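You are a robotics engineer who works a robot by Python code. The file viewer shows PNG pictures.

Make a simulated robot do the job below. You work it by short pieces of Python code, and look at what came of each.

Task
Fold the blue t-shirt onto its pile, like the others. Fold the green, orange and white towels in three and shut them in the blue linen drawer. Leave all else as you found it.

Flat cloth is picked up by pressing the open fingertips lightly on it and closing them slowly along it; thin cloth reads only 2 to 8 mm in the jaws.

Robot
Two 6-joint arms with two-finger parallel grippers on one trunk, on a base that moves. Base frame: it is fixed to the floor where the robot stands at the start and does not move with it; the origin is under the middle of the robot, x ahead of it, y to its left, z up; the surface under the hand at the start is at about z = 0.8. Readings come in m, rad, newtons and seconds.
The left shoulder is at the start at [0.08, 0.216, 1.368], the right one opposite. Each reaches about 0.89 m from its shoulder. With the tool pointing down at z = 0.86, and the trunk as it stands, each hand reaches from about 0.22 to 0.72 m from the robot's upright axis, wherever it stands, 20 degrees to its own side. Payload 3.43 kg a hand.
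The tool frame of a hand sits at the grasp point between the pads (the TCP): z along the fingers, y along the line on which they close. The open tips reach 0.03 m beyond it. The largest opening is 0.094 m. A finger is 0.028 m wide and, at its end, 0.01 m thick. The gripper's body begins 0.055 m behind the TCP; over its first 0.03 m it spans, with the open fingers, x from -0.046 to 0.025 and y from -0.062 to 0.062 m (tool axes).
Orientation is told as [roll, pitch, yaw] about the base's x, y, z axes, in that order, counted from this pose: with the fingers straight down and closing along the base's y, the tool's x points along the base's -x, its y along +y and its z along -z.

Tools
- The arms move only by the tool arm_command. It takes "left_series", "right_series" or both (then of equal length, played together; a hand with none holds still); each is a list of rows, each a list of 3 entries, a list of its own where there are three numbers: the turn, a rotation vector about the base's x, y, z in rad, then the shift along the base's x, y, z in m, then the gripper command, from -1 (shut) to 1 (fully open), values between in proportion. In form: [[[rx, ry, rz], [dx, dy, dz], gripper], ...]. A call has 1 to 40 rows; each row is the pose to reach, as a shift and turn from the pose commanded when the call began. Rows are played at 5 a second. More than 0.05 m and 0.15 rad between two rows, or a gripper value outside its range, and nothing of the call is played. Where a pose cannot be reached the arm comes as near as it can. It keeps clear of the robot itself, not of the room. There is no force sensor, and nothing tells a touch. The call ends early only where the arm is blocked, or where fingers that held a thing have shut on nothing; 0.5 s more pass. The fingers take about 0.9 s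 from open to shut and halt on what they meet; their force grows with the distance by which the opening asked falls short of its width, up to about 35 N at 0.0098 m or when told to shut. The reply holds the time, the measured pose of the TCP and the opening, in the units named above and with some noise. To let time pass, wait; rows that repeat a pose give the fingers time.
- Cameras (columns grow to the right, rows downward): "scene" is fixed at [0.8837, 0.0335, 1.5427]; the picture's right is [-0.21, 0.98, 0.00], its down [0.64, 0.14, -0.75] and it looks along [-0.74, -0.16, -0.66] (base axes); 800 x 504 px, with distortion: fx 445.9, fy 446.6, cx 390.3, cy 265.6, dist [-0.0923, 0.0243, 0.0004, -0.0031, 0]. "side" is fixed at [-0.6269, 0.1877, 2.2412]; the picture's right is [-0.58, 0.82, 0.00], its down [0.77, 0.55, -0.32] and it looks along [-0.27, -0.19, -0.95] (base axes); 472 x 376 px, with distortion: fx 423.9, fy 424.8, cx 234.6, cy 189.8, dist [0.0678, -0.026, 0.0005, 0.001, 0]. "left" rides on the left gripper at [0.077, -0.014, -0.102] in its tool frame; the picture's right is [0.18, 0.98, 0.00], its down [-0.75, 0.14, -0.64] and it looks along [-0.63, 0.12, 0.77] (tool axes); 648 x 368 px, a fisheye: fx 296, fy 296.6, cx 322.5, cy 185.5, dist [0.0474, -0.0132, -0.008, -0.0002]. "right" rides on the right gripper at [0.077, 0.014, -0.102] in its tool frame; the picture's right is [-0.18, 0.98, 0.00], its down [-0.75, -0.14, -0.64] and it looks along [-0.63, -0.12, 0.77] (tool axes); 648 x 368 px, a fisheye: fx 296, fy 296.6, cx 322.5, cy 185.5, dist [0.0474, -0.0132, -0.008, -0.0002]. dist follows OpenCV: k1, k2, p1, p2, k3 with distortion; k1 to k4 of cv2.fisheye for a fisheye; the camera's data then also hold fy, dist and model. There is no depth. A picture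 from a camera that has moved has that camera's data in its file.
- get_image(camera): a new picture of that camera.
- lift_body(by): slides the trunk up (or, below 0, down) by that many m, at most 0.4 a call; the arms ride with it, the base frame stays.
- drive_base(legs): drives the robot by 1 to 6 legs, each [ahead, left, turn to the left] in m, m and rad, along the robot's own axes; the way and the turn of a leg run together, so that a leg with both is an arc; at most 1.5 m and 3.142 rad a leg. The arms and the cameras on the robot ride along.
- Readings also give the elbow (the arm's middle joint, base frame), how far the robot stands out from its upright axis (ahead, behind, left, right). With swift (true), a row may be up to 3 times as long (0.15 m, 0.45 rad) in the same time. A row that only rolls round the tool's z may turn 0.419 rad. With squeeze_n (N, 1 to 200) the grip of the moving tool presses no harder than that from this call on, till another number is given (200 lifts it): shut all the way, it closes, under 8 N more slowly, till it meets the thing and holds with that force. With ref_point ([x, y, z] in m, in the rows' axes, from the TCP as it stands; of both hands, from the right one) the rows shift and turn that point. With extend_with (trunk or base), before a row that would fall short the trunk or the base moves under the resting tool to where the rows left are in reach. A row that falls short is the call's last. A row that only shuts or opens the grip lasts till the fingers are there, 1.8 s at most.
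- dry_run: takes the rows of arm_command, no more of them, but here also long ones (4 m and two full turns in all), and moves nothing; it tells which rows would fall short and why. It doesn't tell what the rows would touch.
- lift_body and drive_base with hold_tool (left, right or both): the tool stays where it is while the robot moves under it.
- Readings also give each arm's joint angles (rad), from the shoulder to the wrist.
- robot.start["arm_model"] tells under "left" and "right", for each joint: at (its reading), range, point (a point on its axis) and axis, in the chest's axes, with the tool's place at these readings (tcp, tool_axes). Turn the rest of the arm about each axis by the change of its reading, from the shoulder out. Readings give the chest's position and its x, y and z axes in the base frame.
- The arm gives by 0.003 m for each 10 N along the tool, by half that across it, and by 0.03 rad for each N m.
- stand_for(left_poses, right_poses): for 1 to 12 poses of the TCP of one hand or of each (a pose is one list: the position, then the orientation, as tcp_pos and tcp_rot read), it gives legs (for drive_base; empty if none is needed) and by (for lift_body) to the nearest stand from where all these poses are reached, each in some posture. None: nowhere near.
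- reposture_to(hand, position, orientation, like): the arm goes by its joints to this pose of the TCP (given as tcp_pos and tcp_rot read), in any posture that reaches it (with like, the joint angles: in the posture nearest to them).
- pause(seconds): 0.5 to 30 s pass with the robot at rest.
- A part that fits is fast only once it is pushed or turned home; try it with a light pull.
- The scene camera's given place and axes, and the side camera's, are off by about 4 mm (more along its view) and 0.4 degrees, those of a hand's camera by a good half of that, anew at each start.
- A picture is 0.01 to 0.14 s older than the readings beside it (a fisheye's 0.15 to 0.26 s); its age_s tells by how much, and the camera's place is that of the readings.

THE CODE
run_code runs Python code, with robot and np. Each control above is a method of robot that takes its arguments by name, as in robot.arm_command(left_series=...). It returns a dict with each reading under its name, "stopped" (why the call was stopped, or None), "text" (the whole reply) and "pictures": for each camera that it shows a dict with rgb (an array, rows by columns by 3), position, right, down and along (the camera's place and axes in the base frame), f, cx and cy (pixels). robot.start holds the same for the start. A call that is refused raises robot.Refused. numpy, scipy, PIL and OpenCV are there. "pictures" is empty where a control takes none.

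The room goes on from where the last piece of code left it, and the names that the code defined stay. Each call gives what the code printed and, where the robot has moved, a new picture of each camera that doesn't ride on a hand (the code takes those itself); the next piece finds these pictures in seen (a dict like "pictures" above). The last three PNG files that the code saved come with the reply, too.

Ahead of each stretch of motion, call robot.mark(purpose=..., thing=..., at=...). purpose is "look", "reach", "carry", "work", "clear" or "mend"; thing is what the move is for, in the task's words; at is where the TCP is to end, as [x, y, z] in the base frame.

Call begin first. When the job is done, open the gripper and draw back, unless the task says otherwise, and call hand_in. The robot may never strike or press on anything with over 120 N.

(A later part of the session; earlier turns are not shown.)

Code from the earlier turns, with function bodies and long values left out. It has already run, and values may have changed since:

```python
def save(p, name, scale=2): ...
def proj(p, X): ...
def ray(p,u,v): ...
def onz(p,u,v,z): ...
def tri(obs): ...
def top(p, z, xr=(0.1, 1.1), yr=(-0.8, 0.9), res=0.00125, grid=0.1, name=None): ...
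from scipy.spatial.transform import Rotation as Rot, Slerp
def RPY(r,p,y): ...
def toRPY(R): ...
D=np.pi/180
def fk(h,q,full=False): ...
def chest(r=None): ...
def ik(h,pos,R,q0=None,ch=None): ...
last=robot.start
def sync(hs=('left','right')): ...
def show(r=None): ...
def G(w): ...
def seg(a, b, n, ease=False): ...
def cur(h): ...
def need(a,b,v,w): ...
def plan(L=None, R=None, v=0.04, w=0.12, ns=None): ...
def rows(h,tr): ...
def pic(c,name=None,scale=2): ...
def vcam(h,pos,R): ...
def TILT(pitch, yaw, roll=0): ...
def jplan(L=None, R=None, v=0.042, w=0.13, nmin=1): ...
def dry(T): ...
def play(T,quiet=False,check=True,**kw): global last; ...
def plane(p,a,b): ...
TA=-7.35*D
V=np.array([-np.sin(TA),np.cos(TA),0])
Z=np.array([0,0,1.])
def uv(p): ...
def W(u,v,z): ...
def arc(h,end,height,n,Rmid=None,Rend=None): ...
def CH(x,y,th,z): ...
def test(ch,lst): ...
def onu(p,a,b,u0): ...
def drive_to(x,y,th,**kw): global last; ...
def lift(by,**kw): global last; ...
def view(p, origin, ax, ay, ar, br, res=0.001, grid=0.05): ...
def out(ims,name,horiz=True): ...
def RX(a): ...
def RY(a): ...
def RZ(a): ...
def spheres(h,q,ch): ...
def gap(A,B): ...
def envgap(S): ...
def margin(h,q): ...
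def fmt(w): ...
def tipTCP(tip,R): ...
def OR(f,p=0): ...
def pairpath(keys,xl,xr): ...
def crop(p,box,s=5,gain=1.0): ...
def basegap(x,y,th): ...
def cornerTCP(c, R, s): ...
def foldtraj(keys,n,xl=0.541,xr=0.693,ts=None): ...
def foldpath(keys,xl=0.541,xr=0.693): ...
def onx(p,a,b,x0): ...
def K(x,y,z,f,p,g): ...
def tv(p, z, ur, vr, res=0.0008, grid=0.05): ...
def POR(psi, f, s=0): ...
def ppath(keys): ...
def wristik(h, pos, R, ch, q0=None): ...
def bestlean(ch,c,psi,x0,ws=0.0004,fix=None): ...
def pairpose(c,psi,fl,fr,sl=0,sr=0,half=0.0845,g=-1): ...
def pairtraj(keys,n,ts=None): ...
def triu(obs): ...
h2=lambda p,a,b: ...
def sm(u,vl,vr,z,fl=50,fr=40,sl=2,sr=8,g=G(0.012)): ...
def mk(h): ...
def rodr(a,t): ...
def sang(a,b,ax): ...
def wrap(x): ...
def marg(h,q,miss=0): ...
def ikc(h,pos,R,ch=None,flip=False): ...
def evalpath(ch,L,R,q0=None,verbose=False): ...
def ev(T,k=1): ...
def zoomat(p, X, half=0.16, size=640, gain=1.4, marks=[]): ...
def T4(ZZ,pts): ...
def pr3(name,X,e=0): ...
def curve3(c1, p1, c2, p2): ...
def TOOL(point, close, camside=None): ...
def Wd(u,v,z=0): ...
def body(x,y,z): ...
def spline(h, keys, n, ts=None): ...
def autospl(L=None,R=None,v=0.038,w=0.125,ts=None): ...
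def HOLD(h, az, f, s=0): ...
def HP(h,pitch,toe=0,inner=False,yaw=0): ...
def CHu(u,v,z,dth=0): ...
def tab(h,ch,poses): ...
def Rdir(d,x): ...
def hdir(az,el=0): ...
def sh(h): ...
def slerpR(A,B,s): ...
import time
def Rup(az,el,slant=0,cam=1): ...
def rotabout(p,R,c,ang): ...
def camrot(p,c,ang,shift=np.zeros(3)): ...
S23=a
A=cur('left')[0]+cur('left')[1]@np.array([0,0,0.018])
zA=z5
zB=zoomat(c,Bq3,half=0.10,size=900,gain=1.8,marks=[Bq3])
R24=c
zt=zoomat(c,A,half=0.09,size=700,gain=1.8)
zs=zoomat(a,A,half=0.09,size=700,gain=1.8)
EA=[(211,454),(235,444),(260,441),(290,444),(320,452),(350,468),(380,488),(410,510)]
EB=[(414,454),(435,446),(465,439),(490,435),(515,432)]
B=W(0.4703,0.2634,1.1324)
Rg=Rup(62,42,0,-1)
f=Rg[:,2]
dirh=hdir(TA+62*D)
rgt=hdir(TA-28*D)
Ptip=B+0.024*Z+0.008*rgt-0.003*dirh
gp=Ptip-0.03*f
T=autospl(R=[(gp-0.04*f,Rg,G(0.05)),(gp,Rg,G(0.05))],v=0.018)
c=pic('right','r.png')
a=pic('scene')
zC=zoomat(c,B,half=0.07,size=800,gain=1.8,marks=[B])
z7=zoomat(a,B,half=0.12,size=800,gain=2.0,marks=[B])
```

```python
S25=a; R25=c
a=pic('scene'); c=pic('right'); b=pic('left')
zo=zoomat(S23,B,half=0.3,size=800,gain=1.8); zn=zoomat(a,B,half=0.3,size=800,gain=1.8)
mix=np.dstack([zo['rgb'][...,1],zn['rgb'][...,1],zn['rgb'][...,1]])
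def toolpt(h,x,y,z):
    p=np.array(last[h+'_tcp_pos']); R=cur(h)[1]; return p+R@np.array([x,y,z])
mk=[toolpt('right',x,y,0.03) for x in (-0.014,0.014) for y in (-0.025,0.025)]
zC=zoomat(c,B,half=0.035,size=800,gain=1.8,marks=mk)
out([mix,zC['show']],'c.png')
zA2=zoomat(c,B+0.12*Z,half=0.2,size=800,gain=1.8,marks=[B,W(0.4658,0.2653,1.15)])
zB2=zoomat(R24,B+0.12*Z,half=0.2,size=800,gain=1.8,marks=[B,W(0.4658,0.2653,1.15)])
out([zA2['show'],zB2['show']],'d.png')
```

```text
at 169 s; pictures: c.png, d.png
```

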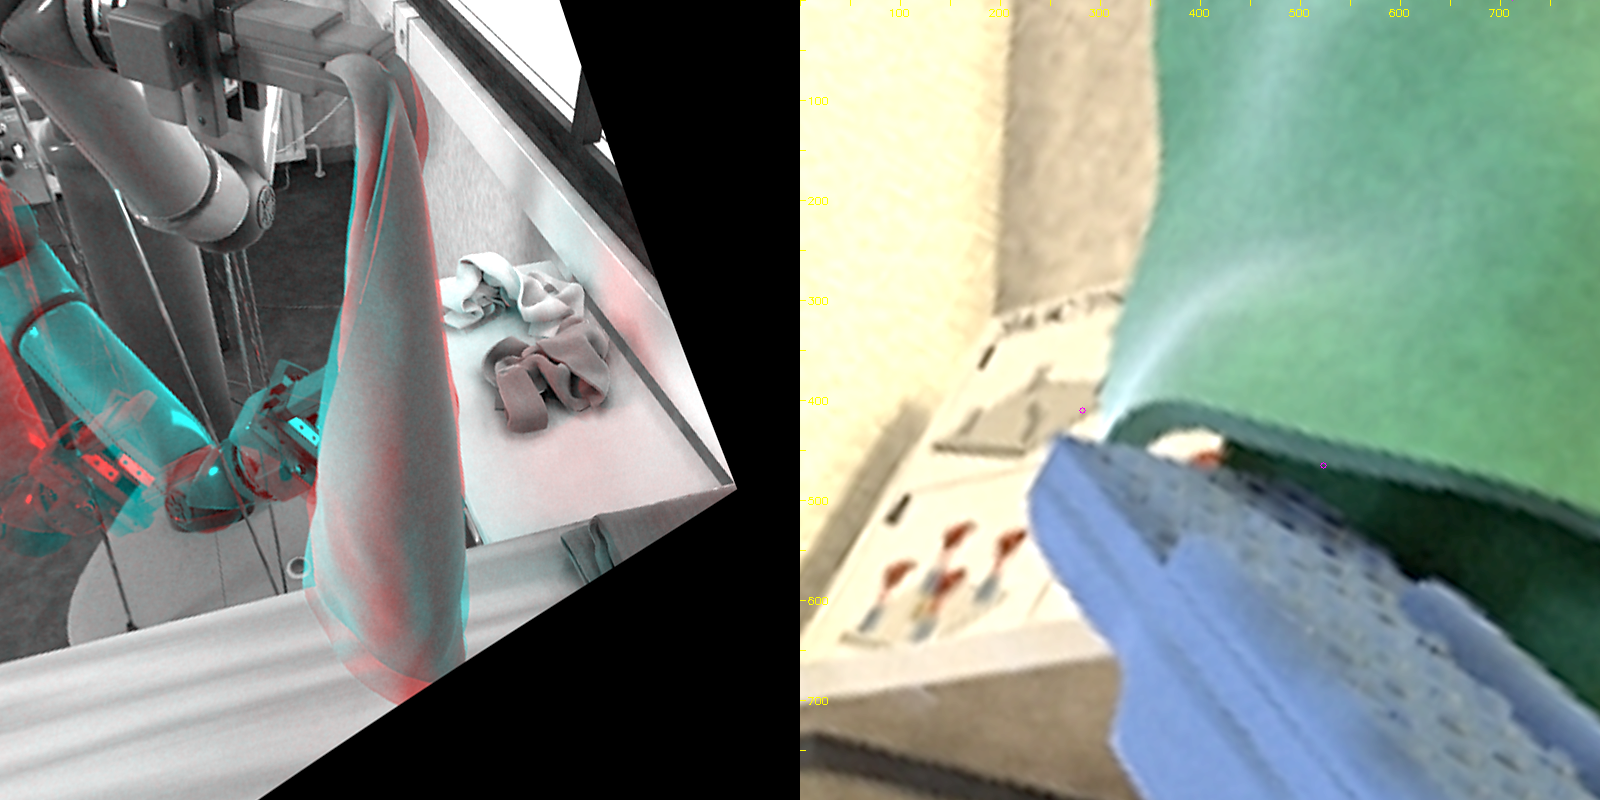

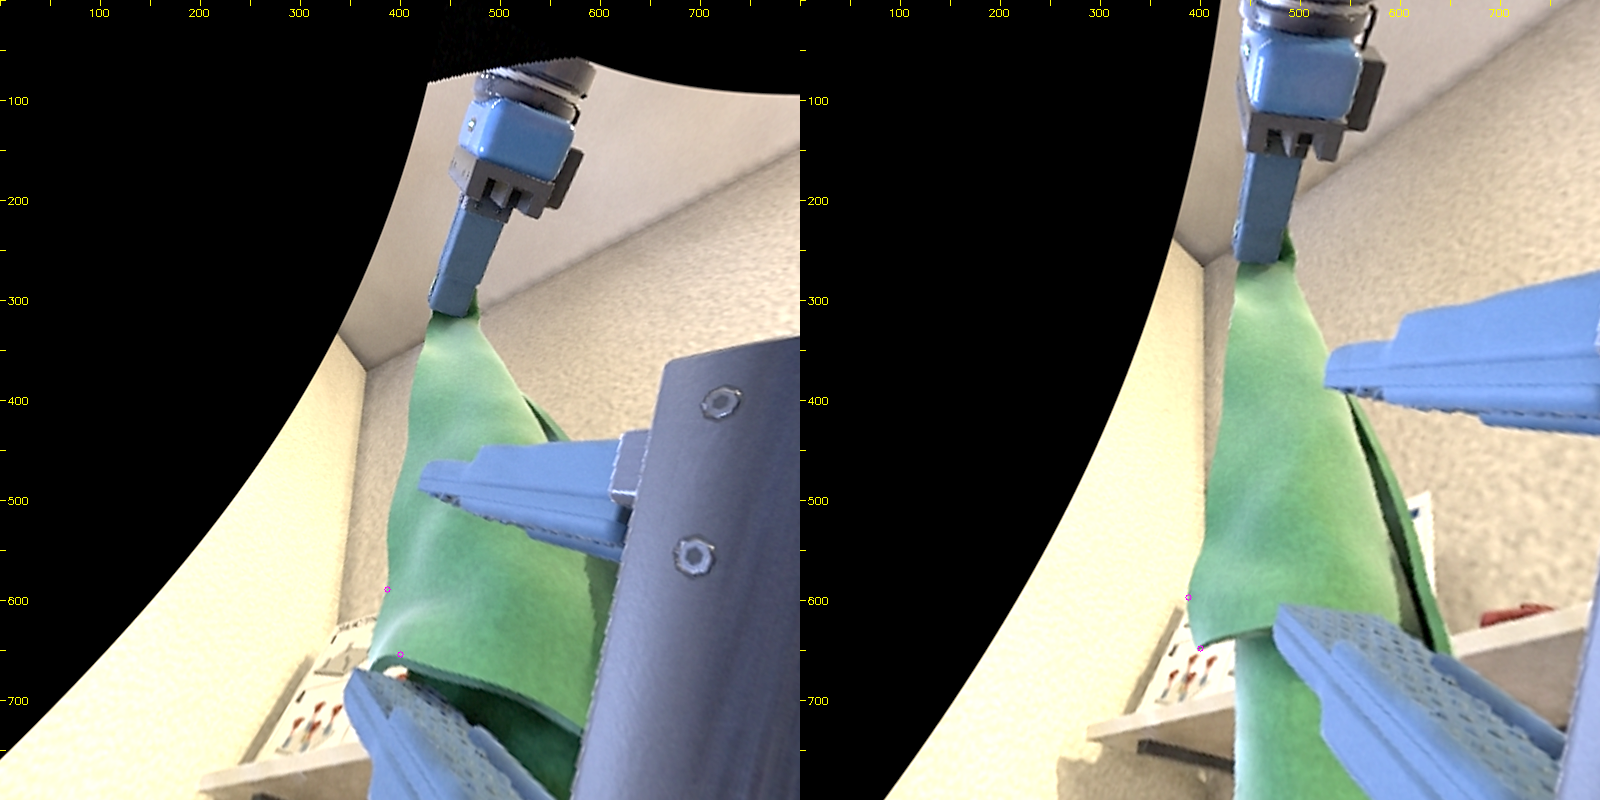

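```python
gp2=gp+0.006*dirh+0.003*f
T={'right':[(gp+0.005*dirh,Rg,G(0.05)),(gp2,Rg,G(0.042)),(gp2,Rg,G(0.03)),(gp2,Rg,G(0.018)),(gp2,Rg,G(0.006)),(gp2,Rg,-1),(gp2,Rg,-1)]}
robot.mark(purpose='reach',thing='second corner of the green towel',at=gp2.tolist())
play(T); time.sleep(0.3)
c=pic('right','r.png')
zC=zoomat(c,toolpt('right',0,0,0.02),half=0.06,size=800,gain=1.8)
out([zC['show']],'c.png')
```

```text
t 176.2 stopped None base [-0.0711, 0.0594, -0.126] chest z 1.4579
  left [0.5126, 0.157, 1.3988] [ 87.9  -0.3 -50.1] w 0.0027 q [-0.508, 0.489, 0.0, 2.103, -1.349, -1.478, -1.03] err [ 3.8 -0.  -1. ]
  right [0.4994, 0.183, 1.1364] [132.1   0.2 -35.3] w 0.0031 q [-0.604, 0.518, 0.0, 0.637, 2.772, -1.232, -1.105] err [ 2.6  0.5 -1.9]
at 176 s; pictures: scene, side, r.png, c.png
```

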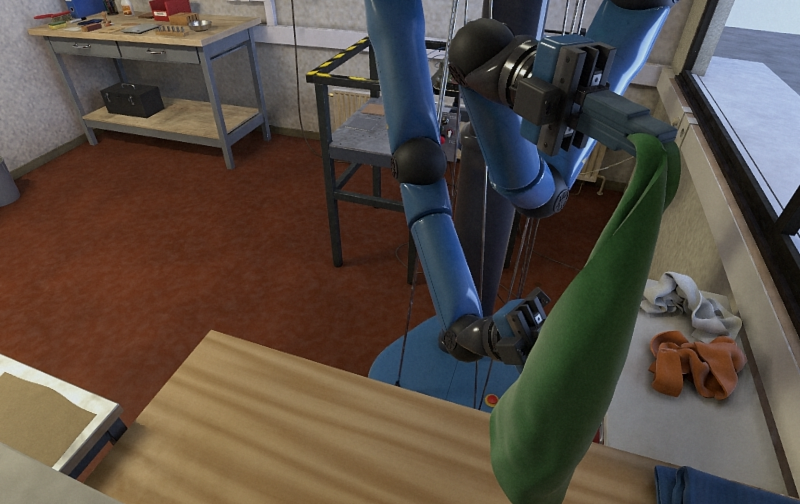

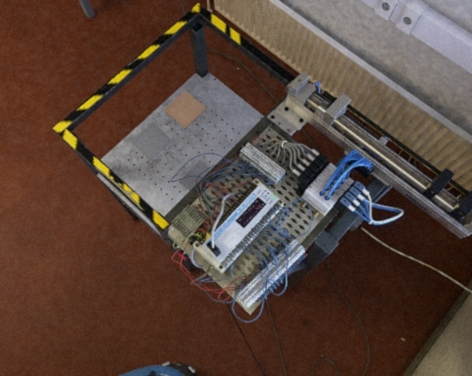

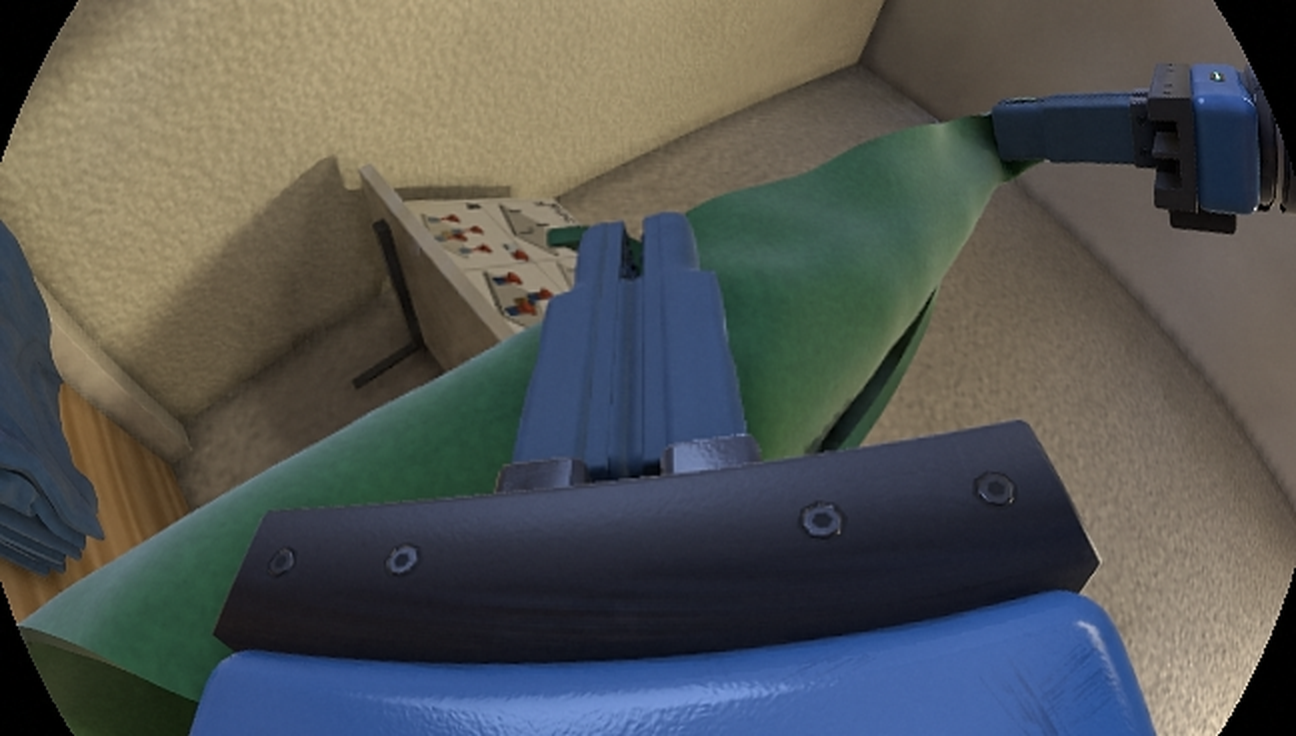

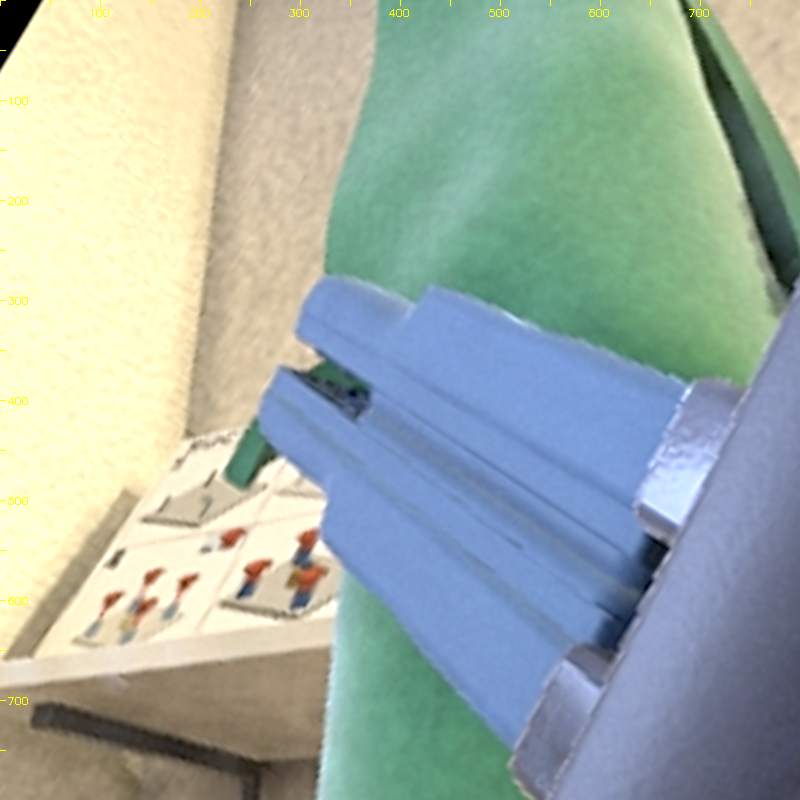

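```python
def HI(h,az,el,roll):
    # hand pointing inward by az (deg from +u), elevation el; roll 0: camera level on the inner/robot side, roll 90: camera up
    sg=-1 if h=='left' else 1
    d=hdir(TA+sg*az*D,el); side=np.cross(Z,d)*sg; side/=np.linalg.norm(side); up=np.cross(d,side)*sg
    return Rdir(d,side*np.cos(roll*D)+up*np.sin(roll*D))
print(np.round(HI('right',62,42,0)-Rg,3).max())
vc=0.16; hw=0.135
def tipTCP_(p,R): return p-0.03*R[:,2]
for nm,ch,seq in [('back',CHu(-0.08,0.05,1.458),[('spread',0.44,1.33,75,-5,80),('low',0.36,1.18,70,-15,80)]),
                  ('fwd',CHu(0.14,0.05,1.458),[('low',0.58,1.18,70,-15,80),('far',0.76,0.95,60,-35,70),('back',0.54,0.82,60,-45,20)])]:
    for h in ('left','right'):
        sg=1 if h=='left' else -1; print(nm,h)
        tab(h,ch,[(n,tipTCP_(W(u,vc+sg*hw,z),HI(h,az,el,ro)),HI(h,az,el,ro)) for n,u,z,az,el,ro in seq])
ch=CHu(0.14,0.05,1.43)
for h in ('left','right'):
    sg=1 if h=='left' else -1; print('second',h)
    tab(h,ch,[(n,tipTCP_(W(u,vc+sg*0.125,z),HP(h,p,toe,True)),HP(h,p,toe,True)) for n,u,z,p,toe in [('over',0.39,0.80,70,50),('over',0.39,0.80,60,45),('top',0.54,0.95,30,45),('end',0.69,0.83,-10,40)]])
    tab(h,ch,[(n,tipTCP_(W(u,vc+sg*0.135,z),HP(h,p,toe,True)),HP(h,p,toe,True)) for n,u,z,p,toe in [('press',0.44,0.80,0,0),('top',0.59,0.95,0,0),('end',0.74,0.83,-10,0)]])
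```

```text
0.0
back left
  spread   [ 0.59  0.49  0.    1.85  1.74 -1.87  2.18] miss 0.000 marg 0.14 env 0.249 wall | flip [-1.4   1.87 -0.97] 0.14
  low      [ 0.71  0.13  0.    2.    1.53 -2.01  1.9 ] miss 0.000 marg -0.00 env 0.262 wall | flip [-1.61  2.01 -1.24] -0.00
back right
  spread   [ 0.09  0.33  0.    2.13  1.38 -1.53  2.3 ] miss 0.000 marg 0.44 env 0.351 shelf | flip [-1.76  1.53 -0.85] 0.44
  low      [ 0.08 -0.1   0.    2.27  1.2  -1.5   2.04] miss 0.000 marg 0.30 env 0.365 table | flip [-1.94  1.5  -1.1 ] 0.30
fwd left
  low      [ 0.71  0.13  0.    2.    1.53 -2.01  1.9 ] miss 0.000 marg -0.00 env 0.220 shelf | flip [-1.61  2.01 -1.24] -0.00
  far      [ 0.42  0.38  0.    1.14  0.96 -1.46  1.25] miss 0.000 marg 0.55 env 0.139 shelf | flip [-2.18  1.46 -1.89] 0.55
  back     [ 0.63 -0.12  0.    1.46  0.78 -1.48  0.11] miss 0.000 marg 0.52 env 0.044 table | flip [-2.36  1.48 -3.03] -0.03
fwd right
  low      [ 0.08 -0.1   0.    2.27  1.2  -1.5   2.04] miss 0.000 marg 0.30 env 0.220 shelf | flip [-1.94  1.5  -1.1 ] 0.30
  far      [-0.05  0.25  0.    1.33  0.87 -1.12  1.59] miss 0.000 marg 0.89 env 0.139 shelf | flip [-2.27  1.12 -1.55] 0.59
  back     [-0.19 -0.26  0.    1.59  0.75 -0.9   0.72] miss 0.000 marg 0.78 env 0.044 table | flip [-2.39  0.9  -2.43] 0.47
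second left
  over     [ 1.43 -0.2   0.    1.14  0.89 -2.   -0.6 ] miss 0.000 marg 0.01 env 0.007 cart | flip [-2.25  2.    2.54] 0.01
  over     [ 1.43 -0.3   0.    1.35  0.86 -1.94 -0.41] miss 0.000 marg 0.07 env 0.027 cart | flip [-2.28  1.94  2.74] 0.07
  top      [ 0.66 -0.15  0.    1.92  0.94 -1.85  0.93] miss 0.000 marg 0.16 env 0.154 pile | flip [-2.2   1.85 -2.21] 0.16
  end      [ 0.33  0.67  0.    0.49  0.6  -1.57  1.18] miss 0.000 marg 0.14 env 0.073 table | flip [-2.54  1.57 -1.96] 0.14
  press    [ 0.13 -0.36  0.    1.92 -0.   -1.55  1.44] miss 0.000 marg 0.46 env 0.080 table | flip [ 3.14  1.55 -1.7 ] -0.28
  top      [ 0.08  0.1   0.    1.95 -0.   -2.04  1.49] miss 0.000 marg -0.04 env 0.192 shelf | flip [ 3.14  2.04 -1.65] -0.28
  end      [ 0.05  0.71  0.    0.59 -0.01 -1.48  1.52] miss 0.000 marg 0.24 env 0.102 table | flip [ 3.13  1.48 -1.62] -0.27
second right
  over     [-0.63 -0.56  0.    1.34  2.67 -0.62 -0.96] miss 0.000 marg 0.20 env 0.034 table | flip [-0.48  0.62  2.18] 0.34
  over     [-0.92 -0.62  0.    1.5  -2.97 -0.33 -1.33] miss 0.000 marg -0.11 env 0.043 table | flip [0.17 0.33 1.82] 0.05
  top      [-0.14 -0.32  0.    2.07  0.76 -1.23  1.42] miss 0.000 marg 0.50 env 0.168 table | flip [-2.38  1.23 -1.72] 0.48
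  end      [-0.1   0.51  0.    0.77  0.72 -1.42  1.57] miss 0.000 marg 0.42 env 0.073 table | flip [-2.42  1.42 -1.57] 0.42
  press    [-0.71 -0.18  0.    1.76  0.   -1.59  2.28] miss 0.000 marg 0.26 env 0.080 table | flip [-3.14  1.59 -0.86] -0.28
  top      [-0.48  0.21  0.    1.79  0.   -2.01  2.05] miss 0.000 marg -0.00 env 0.192 shelf | flip [-3.14  2.01 -1.1 ] -0.28
  end      [-0.33  0.9   0.    0.25  0.06 -1.31  1.88] miss 0.014 marg -0.24 env 0.105 shelf | flip [-3.08  1.31 -1.26] -0.36
at 176 s; pictures: none, as the robot has not moved
```

```python
def tip(h):
    p,R,g=cur(h); return p+0.03*R[:,2]
def uvz(p): return np.round(np.r_[uv(p),p[2]],3)
def K_(p,R,g=-1): return (p-0.03*R[:,2],R,g)
print(uvz(tip('left')),uvz(tip('right')))
vc=0.13
kl=[K_(W(0.515,0.25,1.395),HI('left',-22,-3,155)),K_(W(0.515,0.255,1.38),HI('left',5,-4,130)),K_(W(0.47,0.255,1.335),HI('left',32,-5,105)),K_(W(0.37,0.252,1.27),HI('left',52,-5,85))]
kr=[K_(W(0.455,0.175,1.18),HI('right',63,32,15)),K_(W(0.445,0.085,1.23),HI('right',64,18,38)),K_(W(0.425,0.03,1.275),HI('right',65,5,62)),K_(W(0.37,0.008,1.27),HI('right',65,-5,85))]
print(np.round(HI('left',-47,-2,180)-cur('left')[1],2))
T=autospl(L=kl,R=kr,v=0.03,w=0.13); print(ev(T)); evalpath(chest(),T['left'],T['right'],verbose=True)
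print([round(np.linalg.norm(l[0]+0.03*l[1][:,2]-r[0]-0.03*r[1][:,2]),3) for l,r in zip(T['left'],T['right'])])
print(dry(T))
```

```text
[0.505 0.243 1.399] [0.48  0.264 1.158]
[[ 0. -0.  0.]
 [ 0. -0. -0.]
 [ 0.  0.  0.]]
19 rows err 0.000 marg -0.10 gap 0.108 env 0.165 table
left [0.51  0.161 1.4  ] [-0.49  0.44  0.    2.18 -1.25 -1.42 -1.17] 0.000 0.359 shelf | right [0.488 0.164 1.142] [-0.57  0.38  0.    0.9   2.71 -1.09 -0.96] 0.000 0.165 table | gap 0.109
left [0.512 0.164 1.399] [-0.46  0.41  0.    2.24 -1.14 -1.37 -1.31] 0.000 0.361 table | right [0.479 0.146 1.146] [-0.54  0.3   0.    1.06  2.64 -1.01 -0.82] 0.000 0.176 table | gap 0.112
left [0.513 0.168 1.398] [-0.42  0.38  0.    2.3  -1.02 -1.34 -1.46] 0.000 0.356 cart | right [0.471 0.128 1.152] [-0.5   0.23  0.    1.2   2.55 -0.95 -0.66] 0.000 0.188 table | gap 0.108
left [0.513 0.171 1.397] [-0.38  0.36  0.    2.35 -0.87 -1.32 -1.61] 0.000 0.348 cart | right [0.464 0.11  1.158] [-0.46  0.17  0.    1.32  2.46 -0.9  -0.5 ] 0.000 0.201 table | gap 0.113
left [0.514 0.175 1.396] [-0.33  0.34  0.    2.4  -0.73 -1.32 -1.76] 0.000 0.340 cart | right [0.458 0.091 1.165] [-0.41  0.12  0.    1.42  2.35 -0.87 -0.31] 0.000 0.215 table | gap 0.126
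left [0.514 0.179 1.395] [-0.26  0.31  0.    2.44 -0.57 -1.27 -1.9 ] 0.000 0.330 cart | right [0.453 0.073 1.174] [-0.36  0.08  0.    1.53  2.23 -0.84 -0.09] 0.000 0.234 table | gap 0.143
left [0.514 0.183 1.392] [-0.19  0.28  0.    2.47 -0.4  -1.24 -2.04] 0.000 0.321 cart | right [0.449 0.053 1.186] [-0.31  0.04  0.    1.64  2.09 -0.83  0.15] 0.000 0.254 table | gap 0.168
left [0.514 0.186 1.389] [-0.12  0.26  0.    2.49 -0.22 -1.23 -2.2 ] 0.000 0.314 cart | right [0.445 0.034 1.198] [-0.25  0.02  0.    1.73  1.95 -0.84  0.39] 0.000 0.276 table | gap 0.172
left [0.514 0.19  1.386] [-0.04  0.25  0.    2.5  -0.04 -1.23 -2.35] 0.000 0.308 cart | right [0.441 0.017 1.21 ] [-0.19  0.01  0.    1.81  1.83 -0.88  0.63] 0.000 0.297 table | gap 0.179
left [0.514 0.194 1.382] [ 0.04  0.25  0.    2.5   0.14 -1.25 -2.5 ] 0.000 0.304 cart | right [0.436 0.003 1.222] [-0.14  0.    0.    1.88  1.73 -0.93  0.84] 0.000 0.318 table | gap 0.190
left [0.512 0.197 1.376] [ 0.12  0.23  0.    2.49  0.32 -1.22 -2.67] 0.000 0.298 cart | right [ 0.432 -0.01   1.234] [-0.1  -0.    0.    1.95  1.64 -0.97  1.04] 0.000 0.336 table | gap 0.200
left [0.506 0.201 1.369] [ 0.19  0.21  0.    2.48  0.5  -1.22 -2.84] 0.000 0.292 cart | right [ 0.427 -0.023  1.247] [-0.05  0.    0.    2.02  1.56 -1.02  1.24] 0.000 0.354 table | gap 0.211
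left [0.498 0.204 1.36 ] [ 0.26  0.19  0.    2.46  0.68 -1.23 -3.01] 0.000 0.288 cart | right [ 0.422 -0.034  1.259] [-0.01  0.02  0.    2.08  1.49 -1.08  1.42] 0.000 0.369 table | gap 0.218
left [0.487 0.208 1.349] [ 0.33  0.17  0.    2.44  0.84 -1.27  3.11] 0.000 0.285 cart | right [ 0.417 -0.043  1.269] [ 0.02  0.03  0.    2.13  1.44 -1.14  1.58] 0.000 0.379 table | gap 0.224
left [0.476 0.212 1.338] [ 0.39  0.16  0.    2.42  0.98 -1.33  2.95] 0.000 0.282 cart | right [ 0.41  -0.05   1.272] [ 0.05  0.04  0.    2.16  1.41 -1.21  1.72] 0.000 0.386 table | gap 0.228
left [0.461 0.216 1.325] [ 0.45  0.12  0.    2.4   1.13 -1.37  2.77] 0.000 0.280 cart | right [ 0.4   -0.055  1.272] [ 0.07  0.02  0.    2.21  1.37 -1.25  1.87] 0.000 0.393 table | gap 0.232
left [0.439 0.22  1.31 ] [ 0.52  0.08  0.    2.39  1.27 -1.43  2.59] 0.000 0.278 cart | right [ 0.386 -0.059  1.273] [ 0.1   0.    0.    2.27  1.34 -1.31  2.01] 0.000 0.401 table | gap 0.235
left [0.413 0.224 1.292] [ 0.58  0.03  0.    2.37  1.39 -1.51  2.42] 0.000 0.277 cart | right [ 0.37  -0.063  1.273] [ 0.12 -0.02  0.    2.33  1.32 -1.37  2.15] 0.000 0.410 table | gap 0.238
left [0.384 0.228 1.273] [ 0.65 -0.02  0.    2.36  1.5  -1.62  2.26] 0.000 0.279 cart | right [ 0.352 -0.065  1.273] [ 0.14 -0.04  0.    2.39  1.3  -1.43  2.29] 0.000 0.420 table | gap 0.242
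[np.float64(0.241), np.float64(0.239), np.float64(0.237), np.float64(0.236), np.float64(0.236), np.float64(0.236), np.float64(0.235), np.float64(0.235), np.float64(0.236), np.float64(0.237), np.float64(0.238), np.float64(0.237), np.float64(0.236), np.float64(0.236), np.float64(0.237), np.float64(0.239), np.float64(0.241), np.float64(0.242), np.float64(0.244)]
left hand would fall short: row 14, 15, 16, 17, 18, 19 (row 14: joint 6 at its end (1 is at the shoulder); short by 0.015 m and 0.122 rad; another posture of the arm reaches the last pose; with extend_with the robot looks for a place from which the rows are in reach)
at 176 s; pictures: scene, side
```

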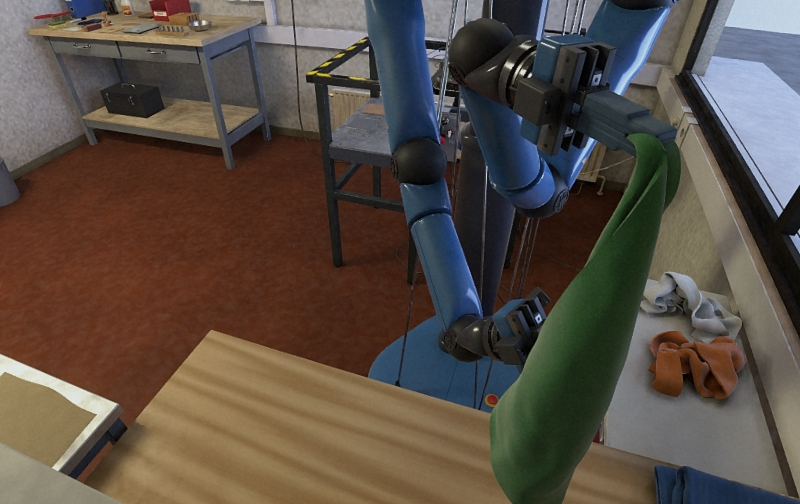

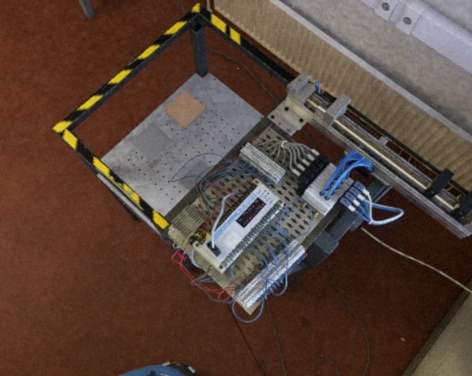

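```python
vc=0.13
kl=[K_(W(0.52,0.25,1.395),HI('left',-22,-3,170)),K_(W(0.53,0.255,1.385),HI('left',3,-3,160)),K_(W(0.53,0.255,1.365),HI('left',27,-3,150)),K_(W(0.53,0.252,1.34),HI('left',45,-3,142))]
kr=[K_(W(0.46,0.175,1.185),HI('right',63,32,22)),K_(W(0.475,0.085,1.245),HI('right',63,18,52)),K_(W(0.505,0.028,1.305),HI('right',62,6,85)),K_(W(0.53,0.008,1.34),HI('right',60,-3,112))]
T=autospl(L=kl,R=kr,v=0.03,w=0.14); print(ev(T)); evalpath(chest(),T['left'][::2],T['right'][::2],verbose=True)
print([float(round(np.linalg.norm(l[0]+0.03*l[1][:,2]-r[0]-0.03*r[1][:,2]),3)) for l,r in zip(T['left'],T['right'])])
ch=CHu(0.10,0.05,1.458)
for h,seq in [('left',[('hang',0.73,1.29,45,-3,142),('mid',0.58,1.10,40,-15,140),('near',0.42,0.97,35,-30,145),('fold',0.57,0.82,55,-45,175)]),
              ('right',[('hang',0.73,1.29,60,-3,112),('mid',0.58,1.10,60,-15,110),('near',0.42,0.97,60,-30,120),('fold',0.57,0.82,70,-45,150)])]:
    sg=1 if h=='left' else -1; print(h)
    tab(h,ch,[(n,tipTCP_(W(u,vc+sg*0.125,z),HI(h,az,el,ro)),HI(h,az,el,ro)) for n,u,z,az,el,ro in seq])
```

```text
16 rows err 0.000 marg 0.11 gap 0.103 env 0.171 table
left [0.512 0.162 1.399] [-0.48  0.44  0.    2.2  -1.21 -1.41 -1.15] 0.000 0.360 shelf | right [0.483 0.156 1.145] [-0.56  0.34  0.    0.98  2.68 -1.05 -0.87] 0.000 0.171 table | gap 0.110
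left [0.517 0.172 1.397] [-0.37  0.37  0.    2.35 -0.85 -1.33 -1.4 ] 0.000 0.348 cart | right [0.465 0.106 1.163] [-0.45  0.17  0.    1.34  2.44 -0.89 -0.36] 0.000 0.207 table | gap 0.113
left [0.523 0.18  1.394] [-0.22  0.31  0.    2.43 -0.49 -1.26 -1.62] 0.000 0.328 cart | right [0.464 0.059 1.189] [-0.32  0.09  0.    1.58  2.14 -0.82  0.24] 0.000 0.252 table | gap 0.157
left [0.527 0.188 1.389] [-0.06  0.28  0.    2.46 -0.1  -1.22 -1.85] 0.000 0.313 cart | right [0.465 0.015 1.223] [-0.19  0.07  0.    1.78  1.81 -0.86  0.88] 0.000 0.306 table | gap 0.175
left [0.53  0.194 1.382] [ 0.09  0.27  0.    2.43  0.27 -1.2  -2.08] 0.000 0.303 cart | right [ 0.469 -0.019  1.254] [-0.08  0.1   0.    1.9   1.59 -0.95  1.41] 0.000 0.339 shelf | gap 0.196
left [0.532 0.2   1.373] [ 0.22  0.28  0.    2.37  0.61 -1.21 -2.32] 0.000 0.297 cart | right [ 0.48  -0.048  1.284] [-0.01  0.18  0.    1.97  1.43 -1.06  1.89] 0.000 0.322 shelf | gap 0.220
left [0.534 0.203 1.363] [ 0.32  0.31  0.    2.28  0.9  -1.25 -2.55] 0.000 0.296 cart | right [ 0.491 -0.067  1.31 ] [ 0.04  0.27  0.    2.    1.33 -1.17  2.3 ] 0.000 0.308 shelf | gap 0.228
left [0.538 0.205 1.349] [ 0.38  0.34  0.    2.15  1.14 -1.32 -2.78] 0.000 0.297 cart | right [ 0.502 -0.08   1.332] [ 0.07  0.36  0.    2.02  1.23 -1.27  2.68] 0.000 0.299 shelf | gap 0.237
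[0.238, 0.235, 0.232, 0.23, 0.228, 0.226, 0.226, 0.227, 0.229, 0.231, 0.234, 0.236, 0.238, 0.24, 0.243, 0.244]
left
  hang     [ 0.38  0.32  0.    1.96  1.26 -1.3  -3.05] miss 0.000 marg -0.05 env 0.118 shelf | flip [-1.88  1.3   0.09] 0.61
  mid      [ 0.54 -0.24  0.    2.13  1.21 -1.35  2.84] miss 0.000 marg 0.16 env 0.257 pile | flip [-1.93  1.35 -0.3 ] 0.44
  near     [ 0.96 -0.64  0.    2.14  1.05 -1.54  2.47] miss 0.000 marg 0.42 env 0.177 table | flip [-2.09  1.54 -0.67] 0.42
  fold     [ 0.4  -0.05  0.    1.39  0.81 -1.26  3.04] miss 0.000 marg -0.03 env 0.043 table | flip [-2.33  1.26 -0.11] 0.53
right
  hang     [ 0.08  0.36  0.    1.88  1.24 -1.26  2.69] miss 0.000 marg 0.31 env 0.094 shelf | flip [-1.9   1.26 -0.45] 0.68
  mid      [ 0.09 -0.17  0.    2.07  1.17 -1.26  2.37] miss 0.000 marg 0.50 env 0.246 shelf | flip [-1.97  1.26 -0.78] 0.50
  near     [ 0.04 -0.61  0.    2.13  1.01 -1.13  2.31] miss 0.000 marg 0.43 env 0.178 table | flip [-2.13  1.13 -0.84] 0.43
  fold     [-0.04 -0.01  0.    1.35  0.81 -1.13  2.73] miss 0.000 marg 0.27 env 0.045 table | flip [-2.33  1.13 -0.41] 0.53
at 176 s; pictures: none, as the robot has not moved
```

```python
kl[-1]=K_(W(0.53,0.252,1.34),HI('left',44,-3,145))
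kr[0]=K_(W(0.46,0.172,1.178),HI('right',63,32,22)); kr[1]=K_(W(0.475,0.080,1.238),HI('right',63,18,52))
T=autospl(L=kl,R=kr,v=0.028,w=0.13); print(ev(T))
robot.mark(purpose='work',thing='green towel: spread it by two corners',at=kr[-1][0].tolist())
play(T); time.sleep(1.0)
a=pic('scene','s.png'); b=pic('left','l.png'); c=pic('right','r.png')
```

```text
17 rows err 0.000 marg 0.11 gap 0.106 env 0.168 table
t 180.2 stopped None base [-0.0711, 0.0594, -0.126] chest z 1.4579
  left [0.5426, 0.2057, 1.3407] [  86.4   34.9 -143.1] w 0.0027 q [0.389, 0.356, 0.0, 2.089, 1.208, -1.346, -2.824] err [ 3.4  0.2 -0.9]
  right [0.5113, -0.084, 1.3398] [-81.5  67.8 150.3] w 0.0031 q [0.068, 0.407, 0.0, 2.002, 1.183, -1.316, 2.857] err [ 2.8 -0.3 -1.8]
at 183 s; pictures: scene, side, s.png, l.png, r.png
```

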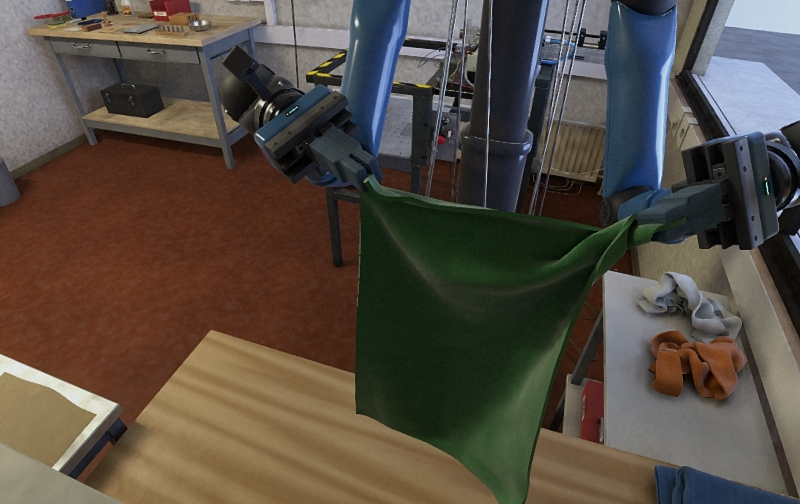

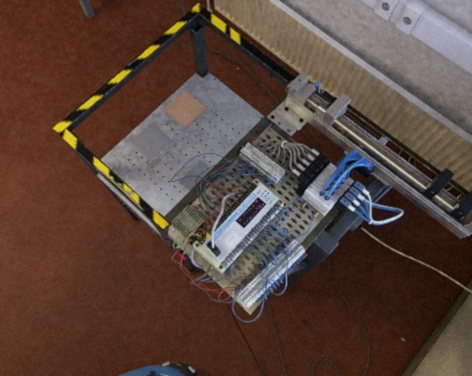

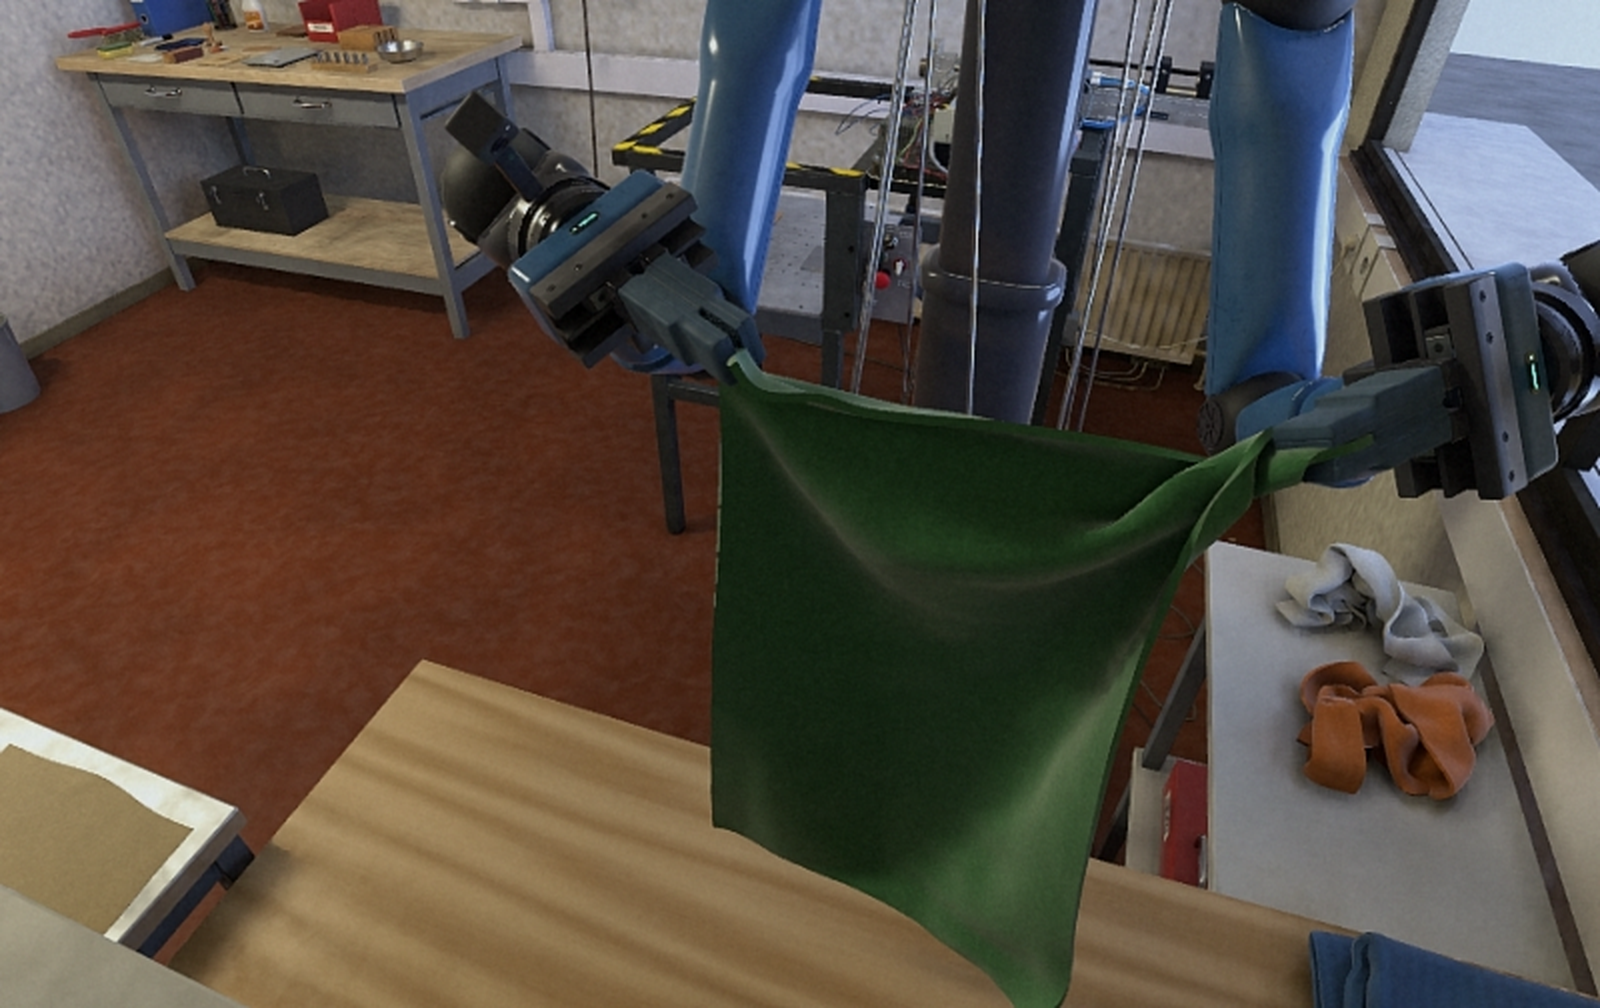

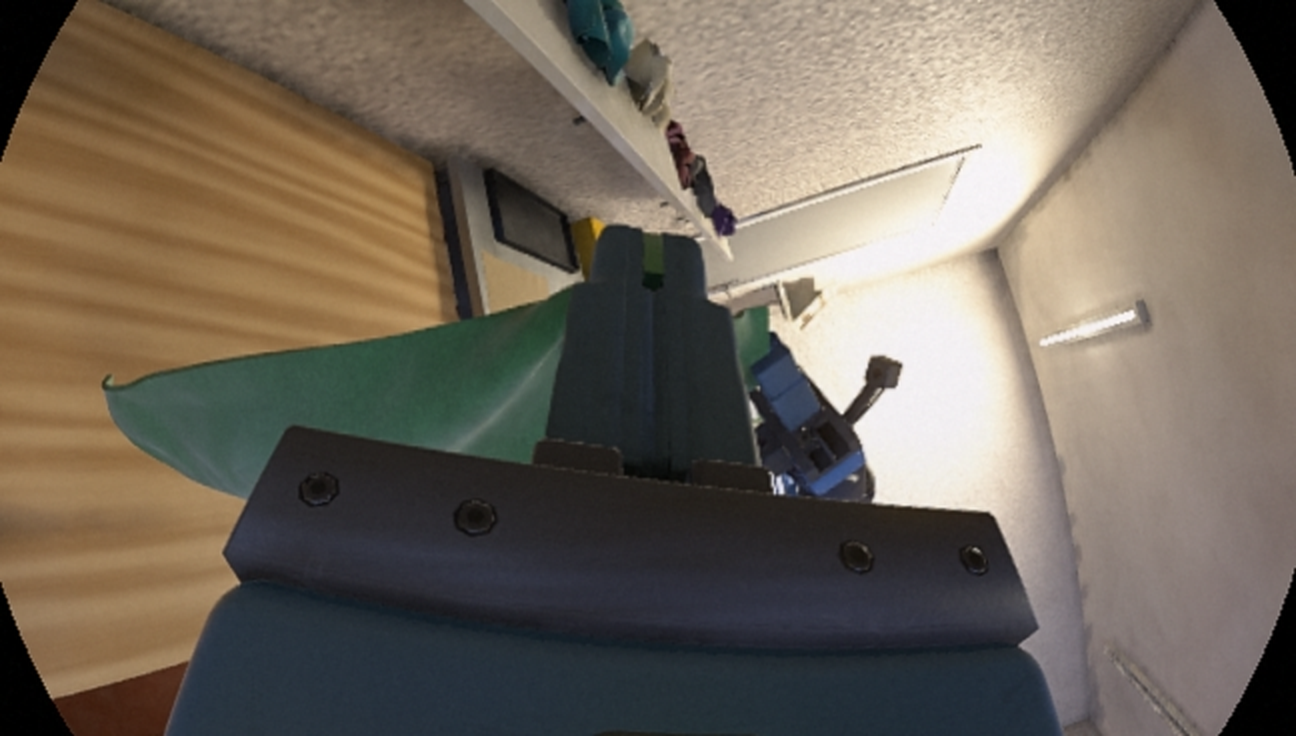

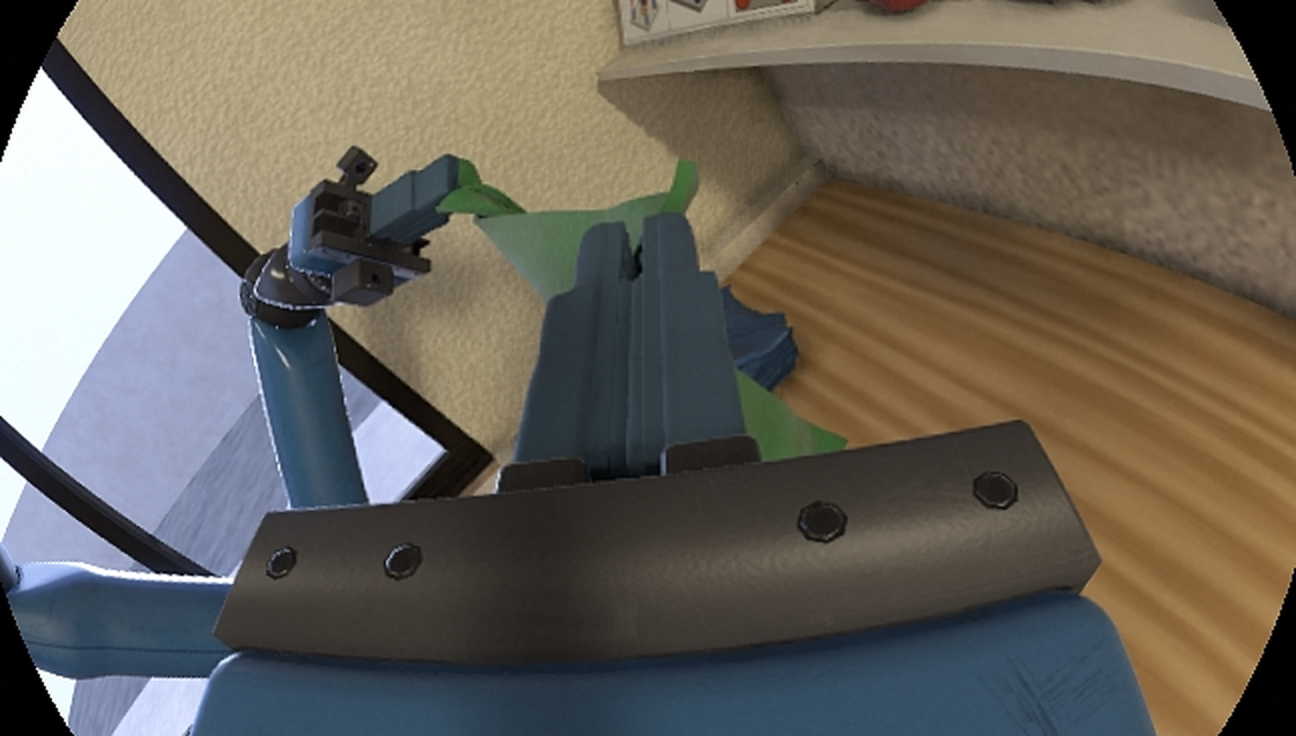

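```python
S26,L26,R26=a,b,c
A=tip('left')
zs=zoomat(a,A-0.02*V,half=0.07,size=800,gain=2.2); zr=zoomat(c,A-0.02*V,half=0.06,size=800,gain=1.8)
out([zs['show'],zr['show']],'c.png')
zs2=zoomat(a,tip('right'),half=0.06,size=700,gain=2.2); zl=zoomat(b,tip('left'),half=0.06,size=700,gain=1.8)
out([zs2['show'],zl['show']],'d.png')
```

```text
at 183 s; pictures: c.png, d.png
```

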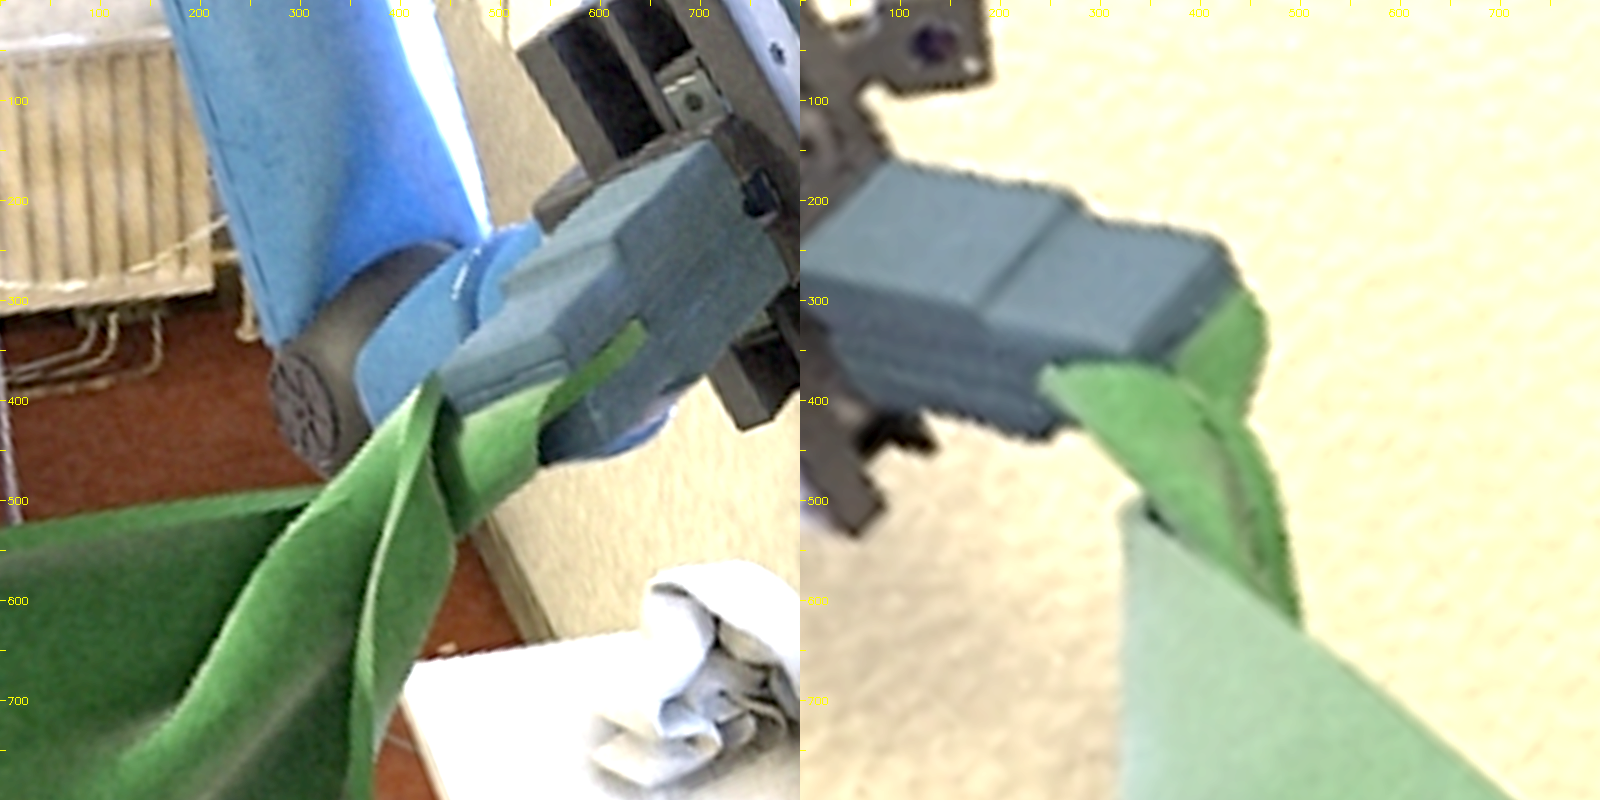

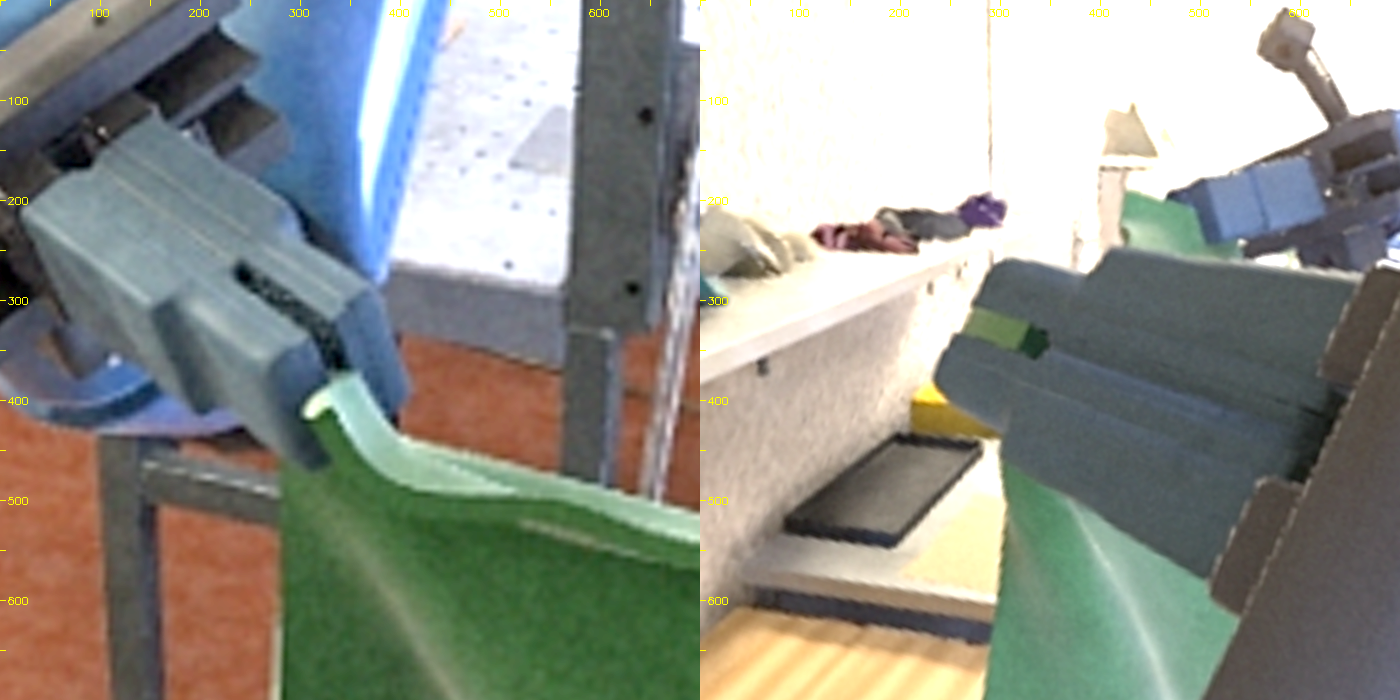

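```python
pl0,Rl0,_=cur('left')
n=14; tot=300*D
s=np.r_[0.4,np.full(n-2,1.0),0.5]; s=np.cumsum(s)/s.sum()
sgn=1 if np.abs(Rl0@Rot.from_rotvec([0,0,0.3]).as_matrix()-HI('left',44,-3,145+0.3/D)).max()<0.03 else -1
print(sgn, np.diff(np.r_[0,s]).max()*tot)
T={'left':[(pl0,Rl0@Rot.from_rotvec([0,0,sgn*tot*x]).as_matrix(),-1) for x in s]}
print([np.round(ikc('left',p,R)[0][6],2) for p,R,g in T['left']])
robot.mark(purpose='work',thing='green towel: untwist the held corner',at=pl0.tolist())
play(T); time.sleep(0.8)
a=pic('scene','s.png'); b=pic('left','l.png'); c=pic('right','r.png')
```

```text
-1 0.40589052371961165
[np.float64(-2.66), np.float64(-2.25), np.float64(-1.85), np.float64(-1.44), np.float64(-1.04), np.float64(-0.63), np.float64(-0.22), np.float64(0.18), np.float64(0.59), np.float64(0.99), np.float64(1.4), np.float64(1.81), np.float64(2.21), np.float64(2.41)]
Traceback (most recent call last):
  File "code111", line 9, in <module>
    play(T); time.sleep(0.8)
    ~~~~^^^
  File "code7", line 7, in play
    if 'every row is in reach' not in t: raise RuntimeError('not played: '+t)
                                         ^^^^^^^^^^^^^^^^^^^^^^^^^^^^^^^^^^^^
RuntimeError: not played: left hand would fall short: row 9, 10, 11, 12, 13, 14 (row 9: joint 6 at its end (1 is at the shoulder); short by 0.002 m and 2.67 rad; another posture of the arm reaches the last pose; with extend_with the robot looks for a place from which the rows are in reach)
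at 183 s; pictures: scene, side
```

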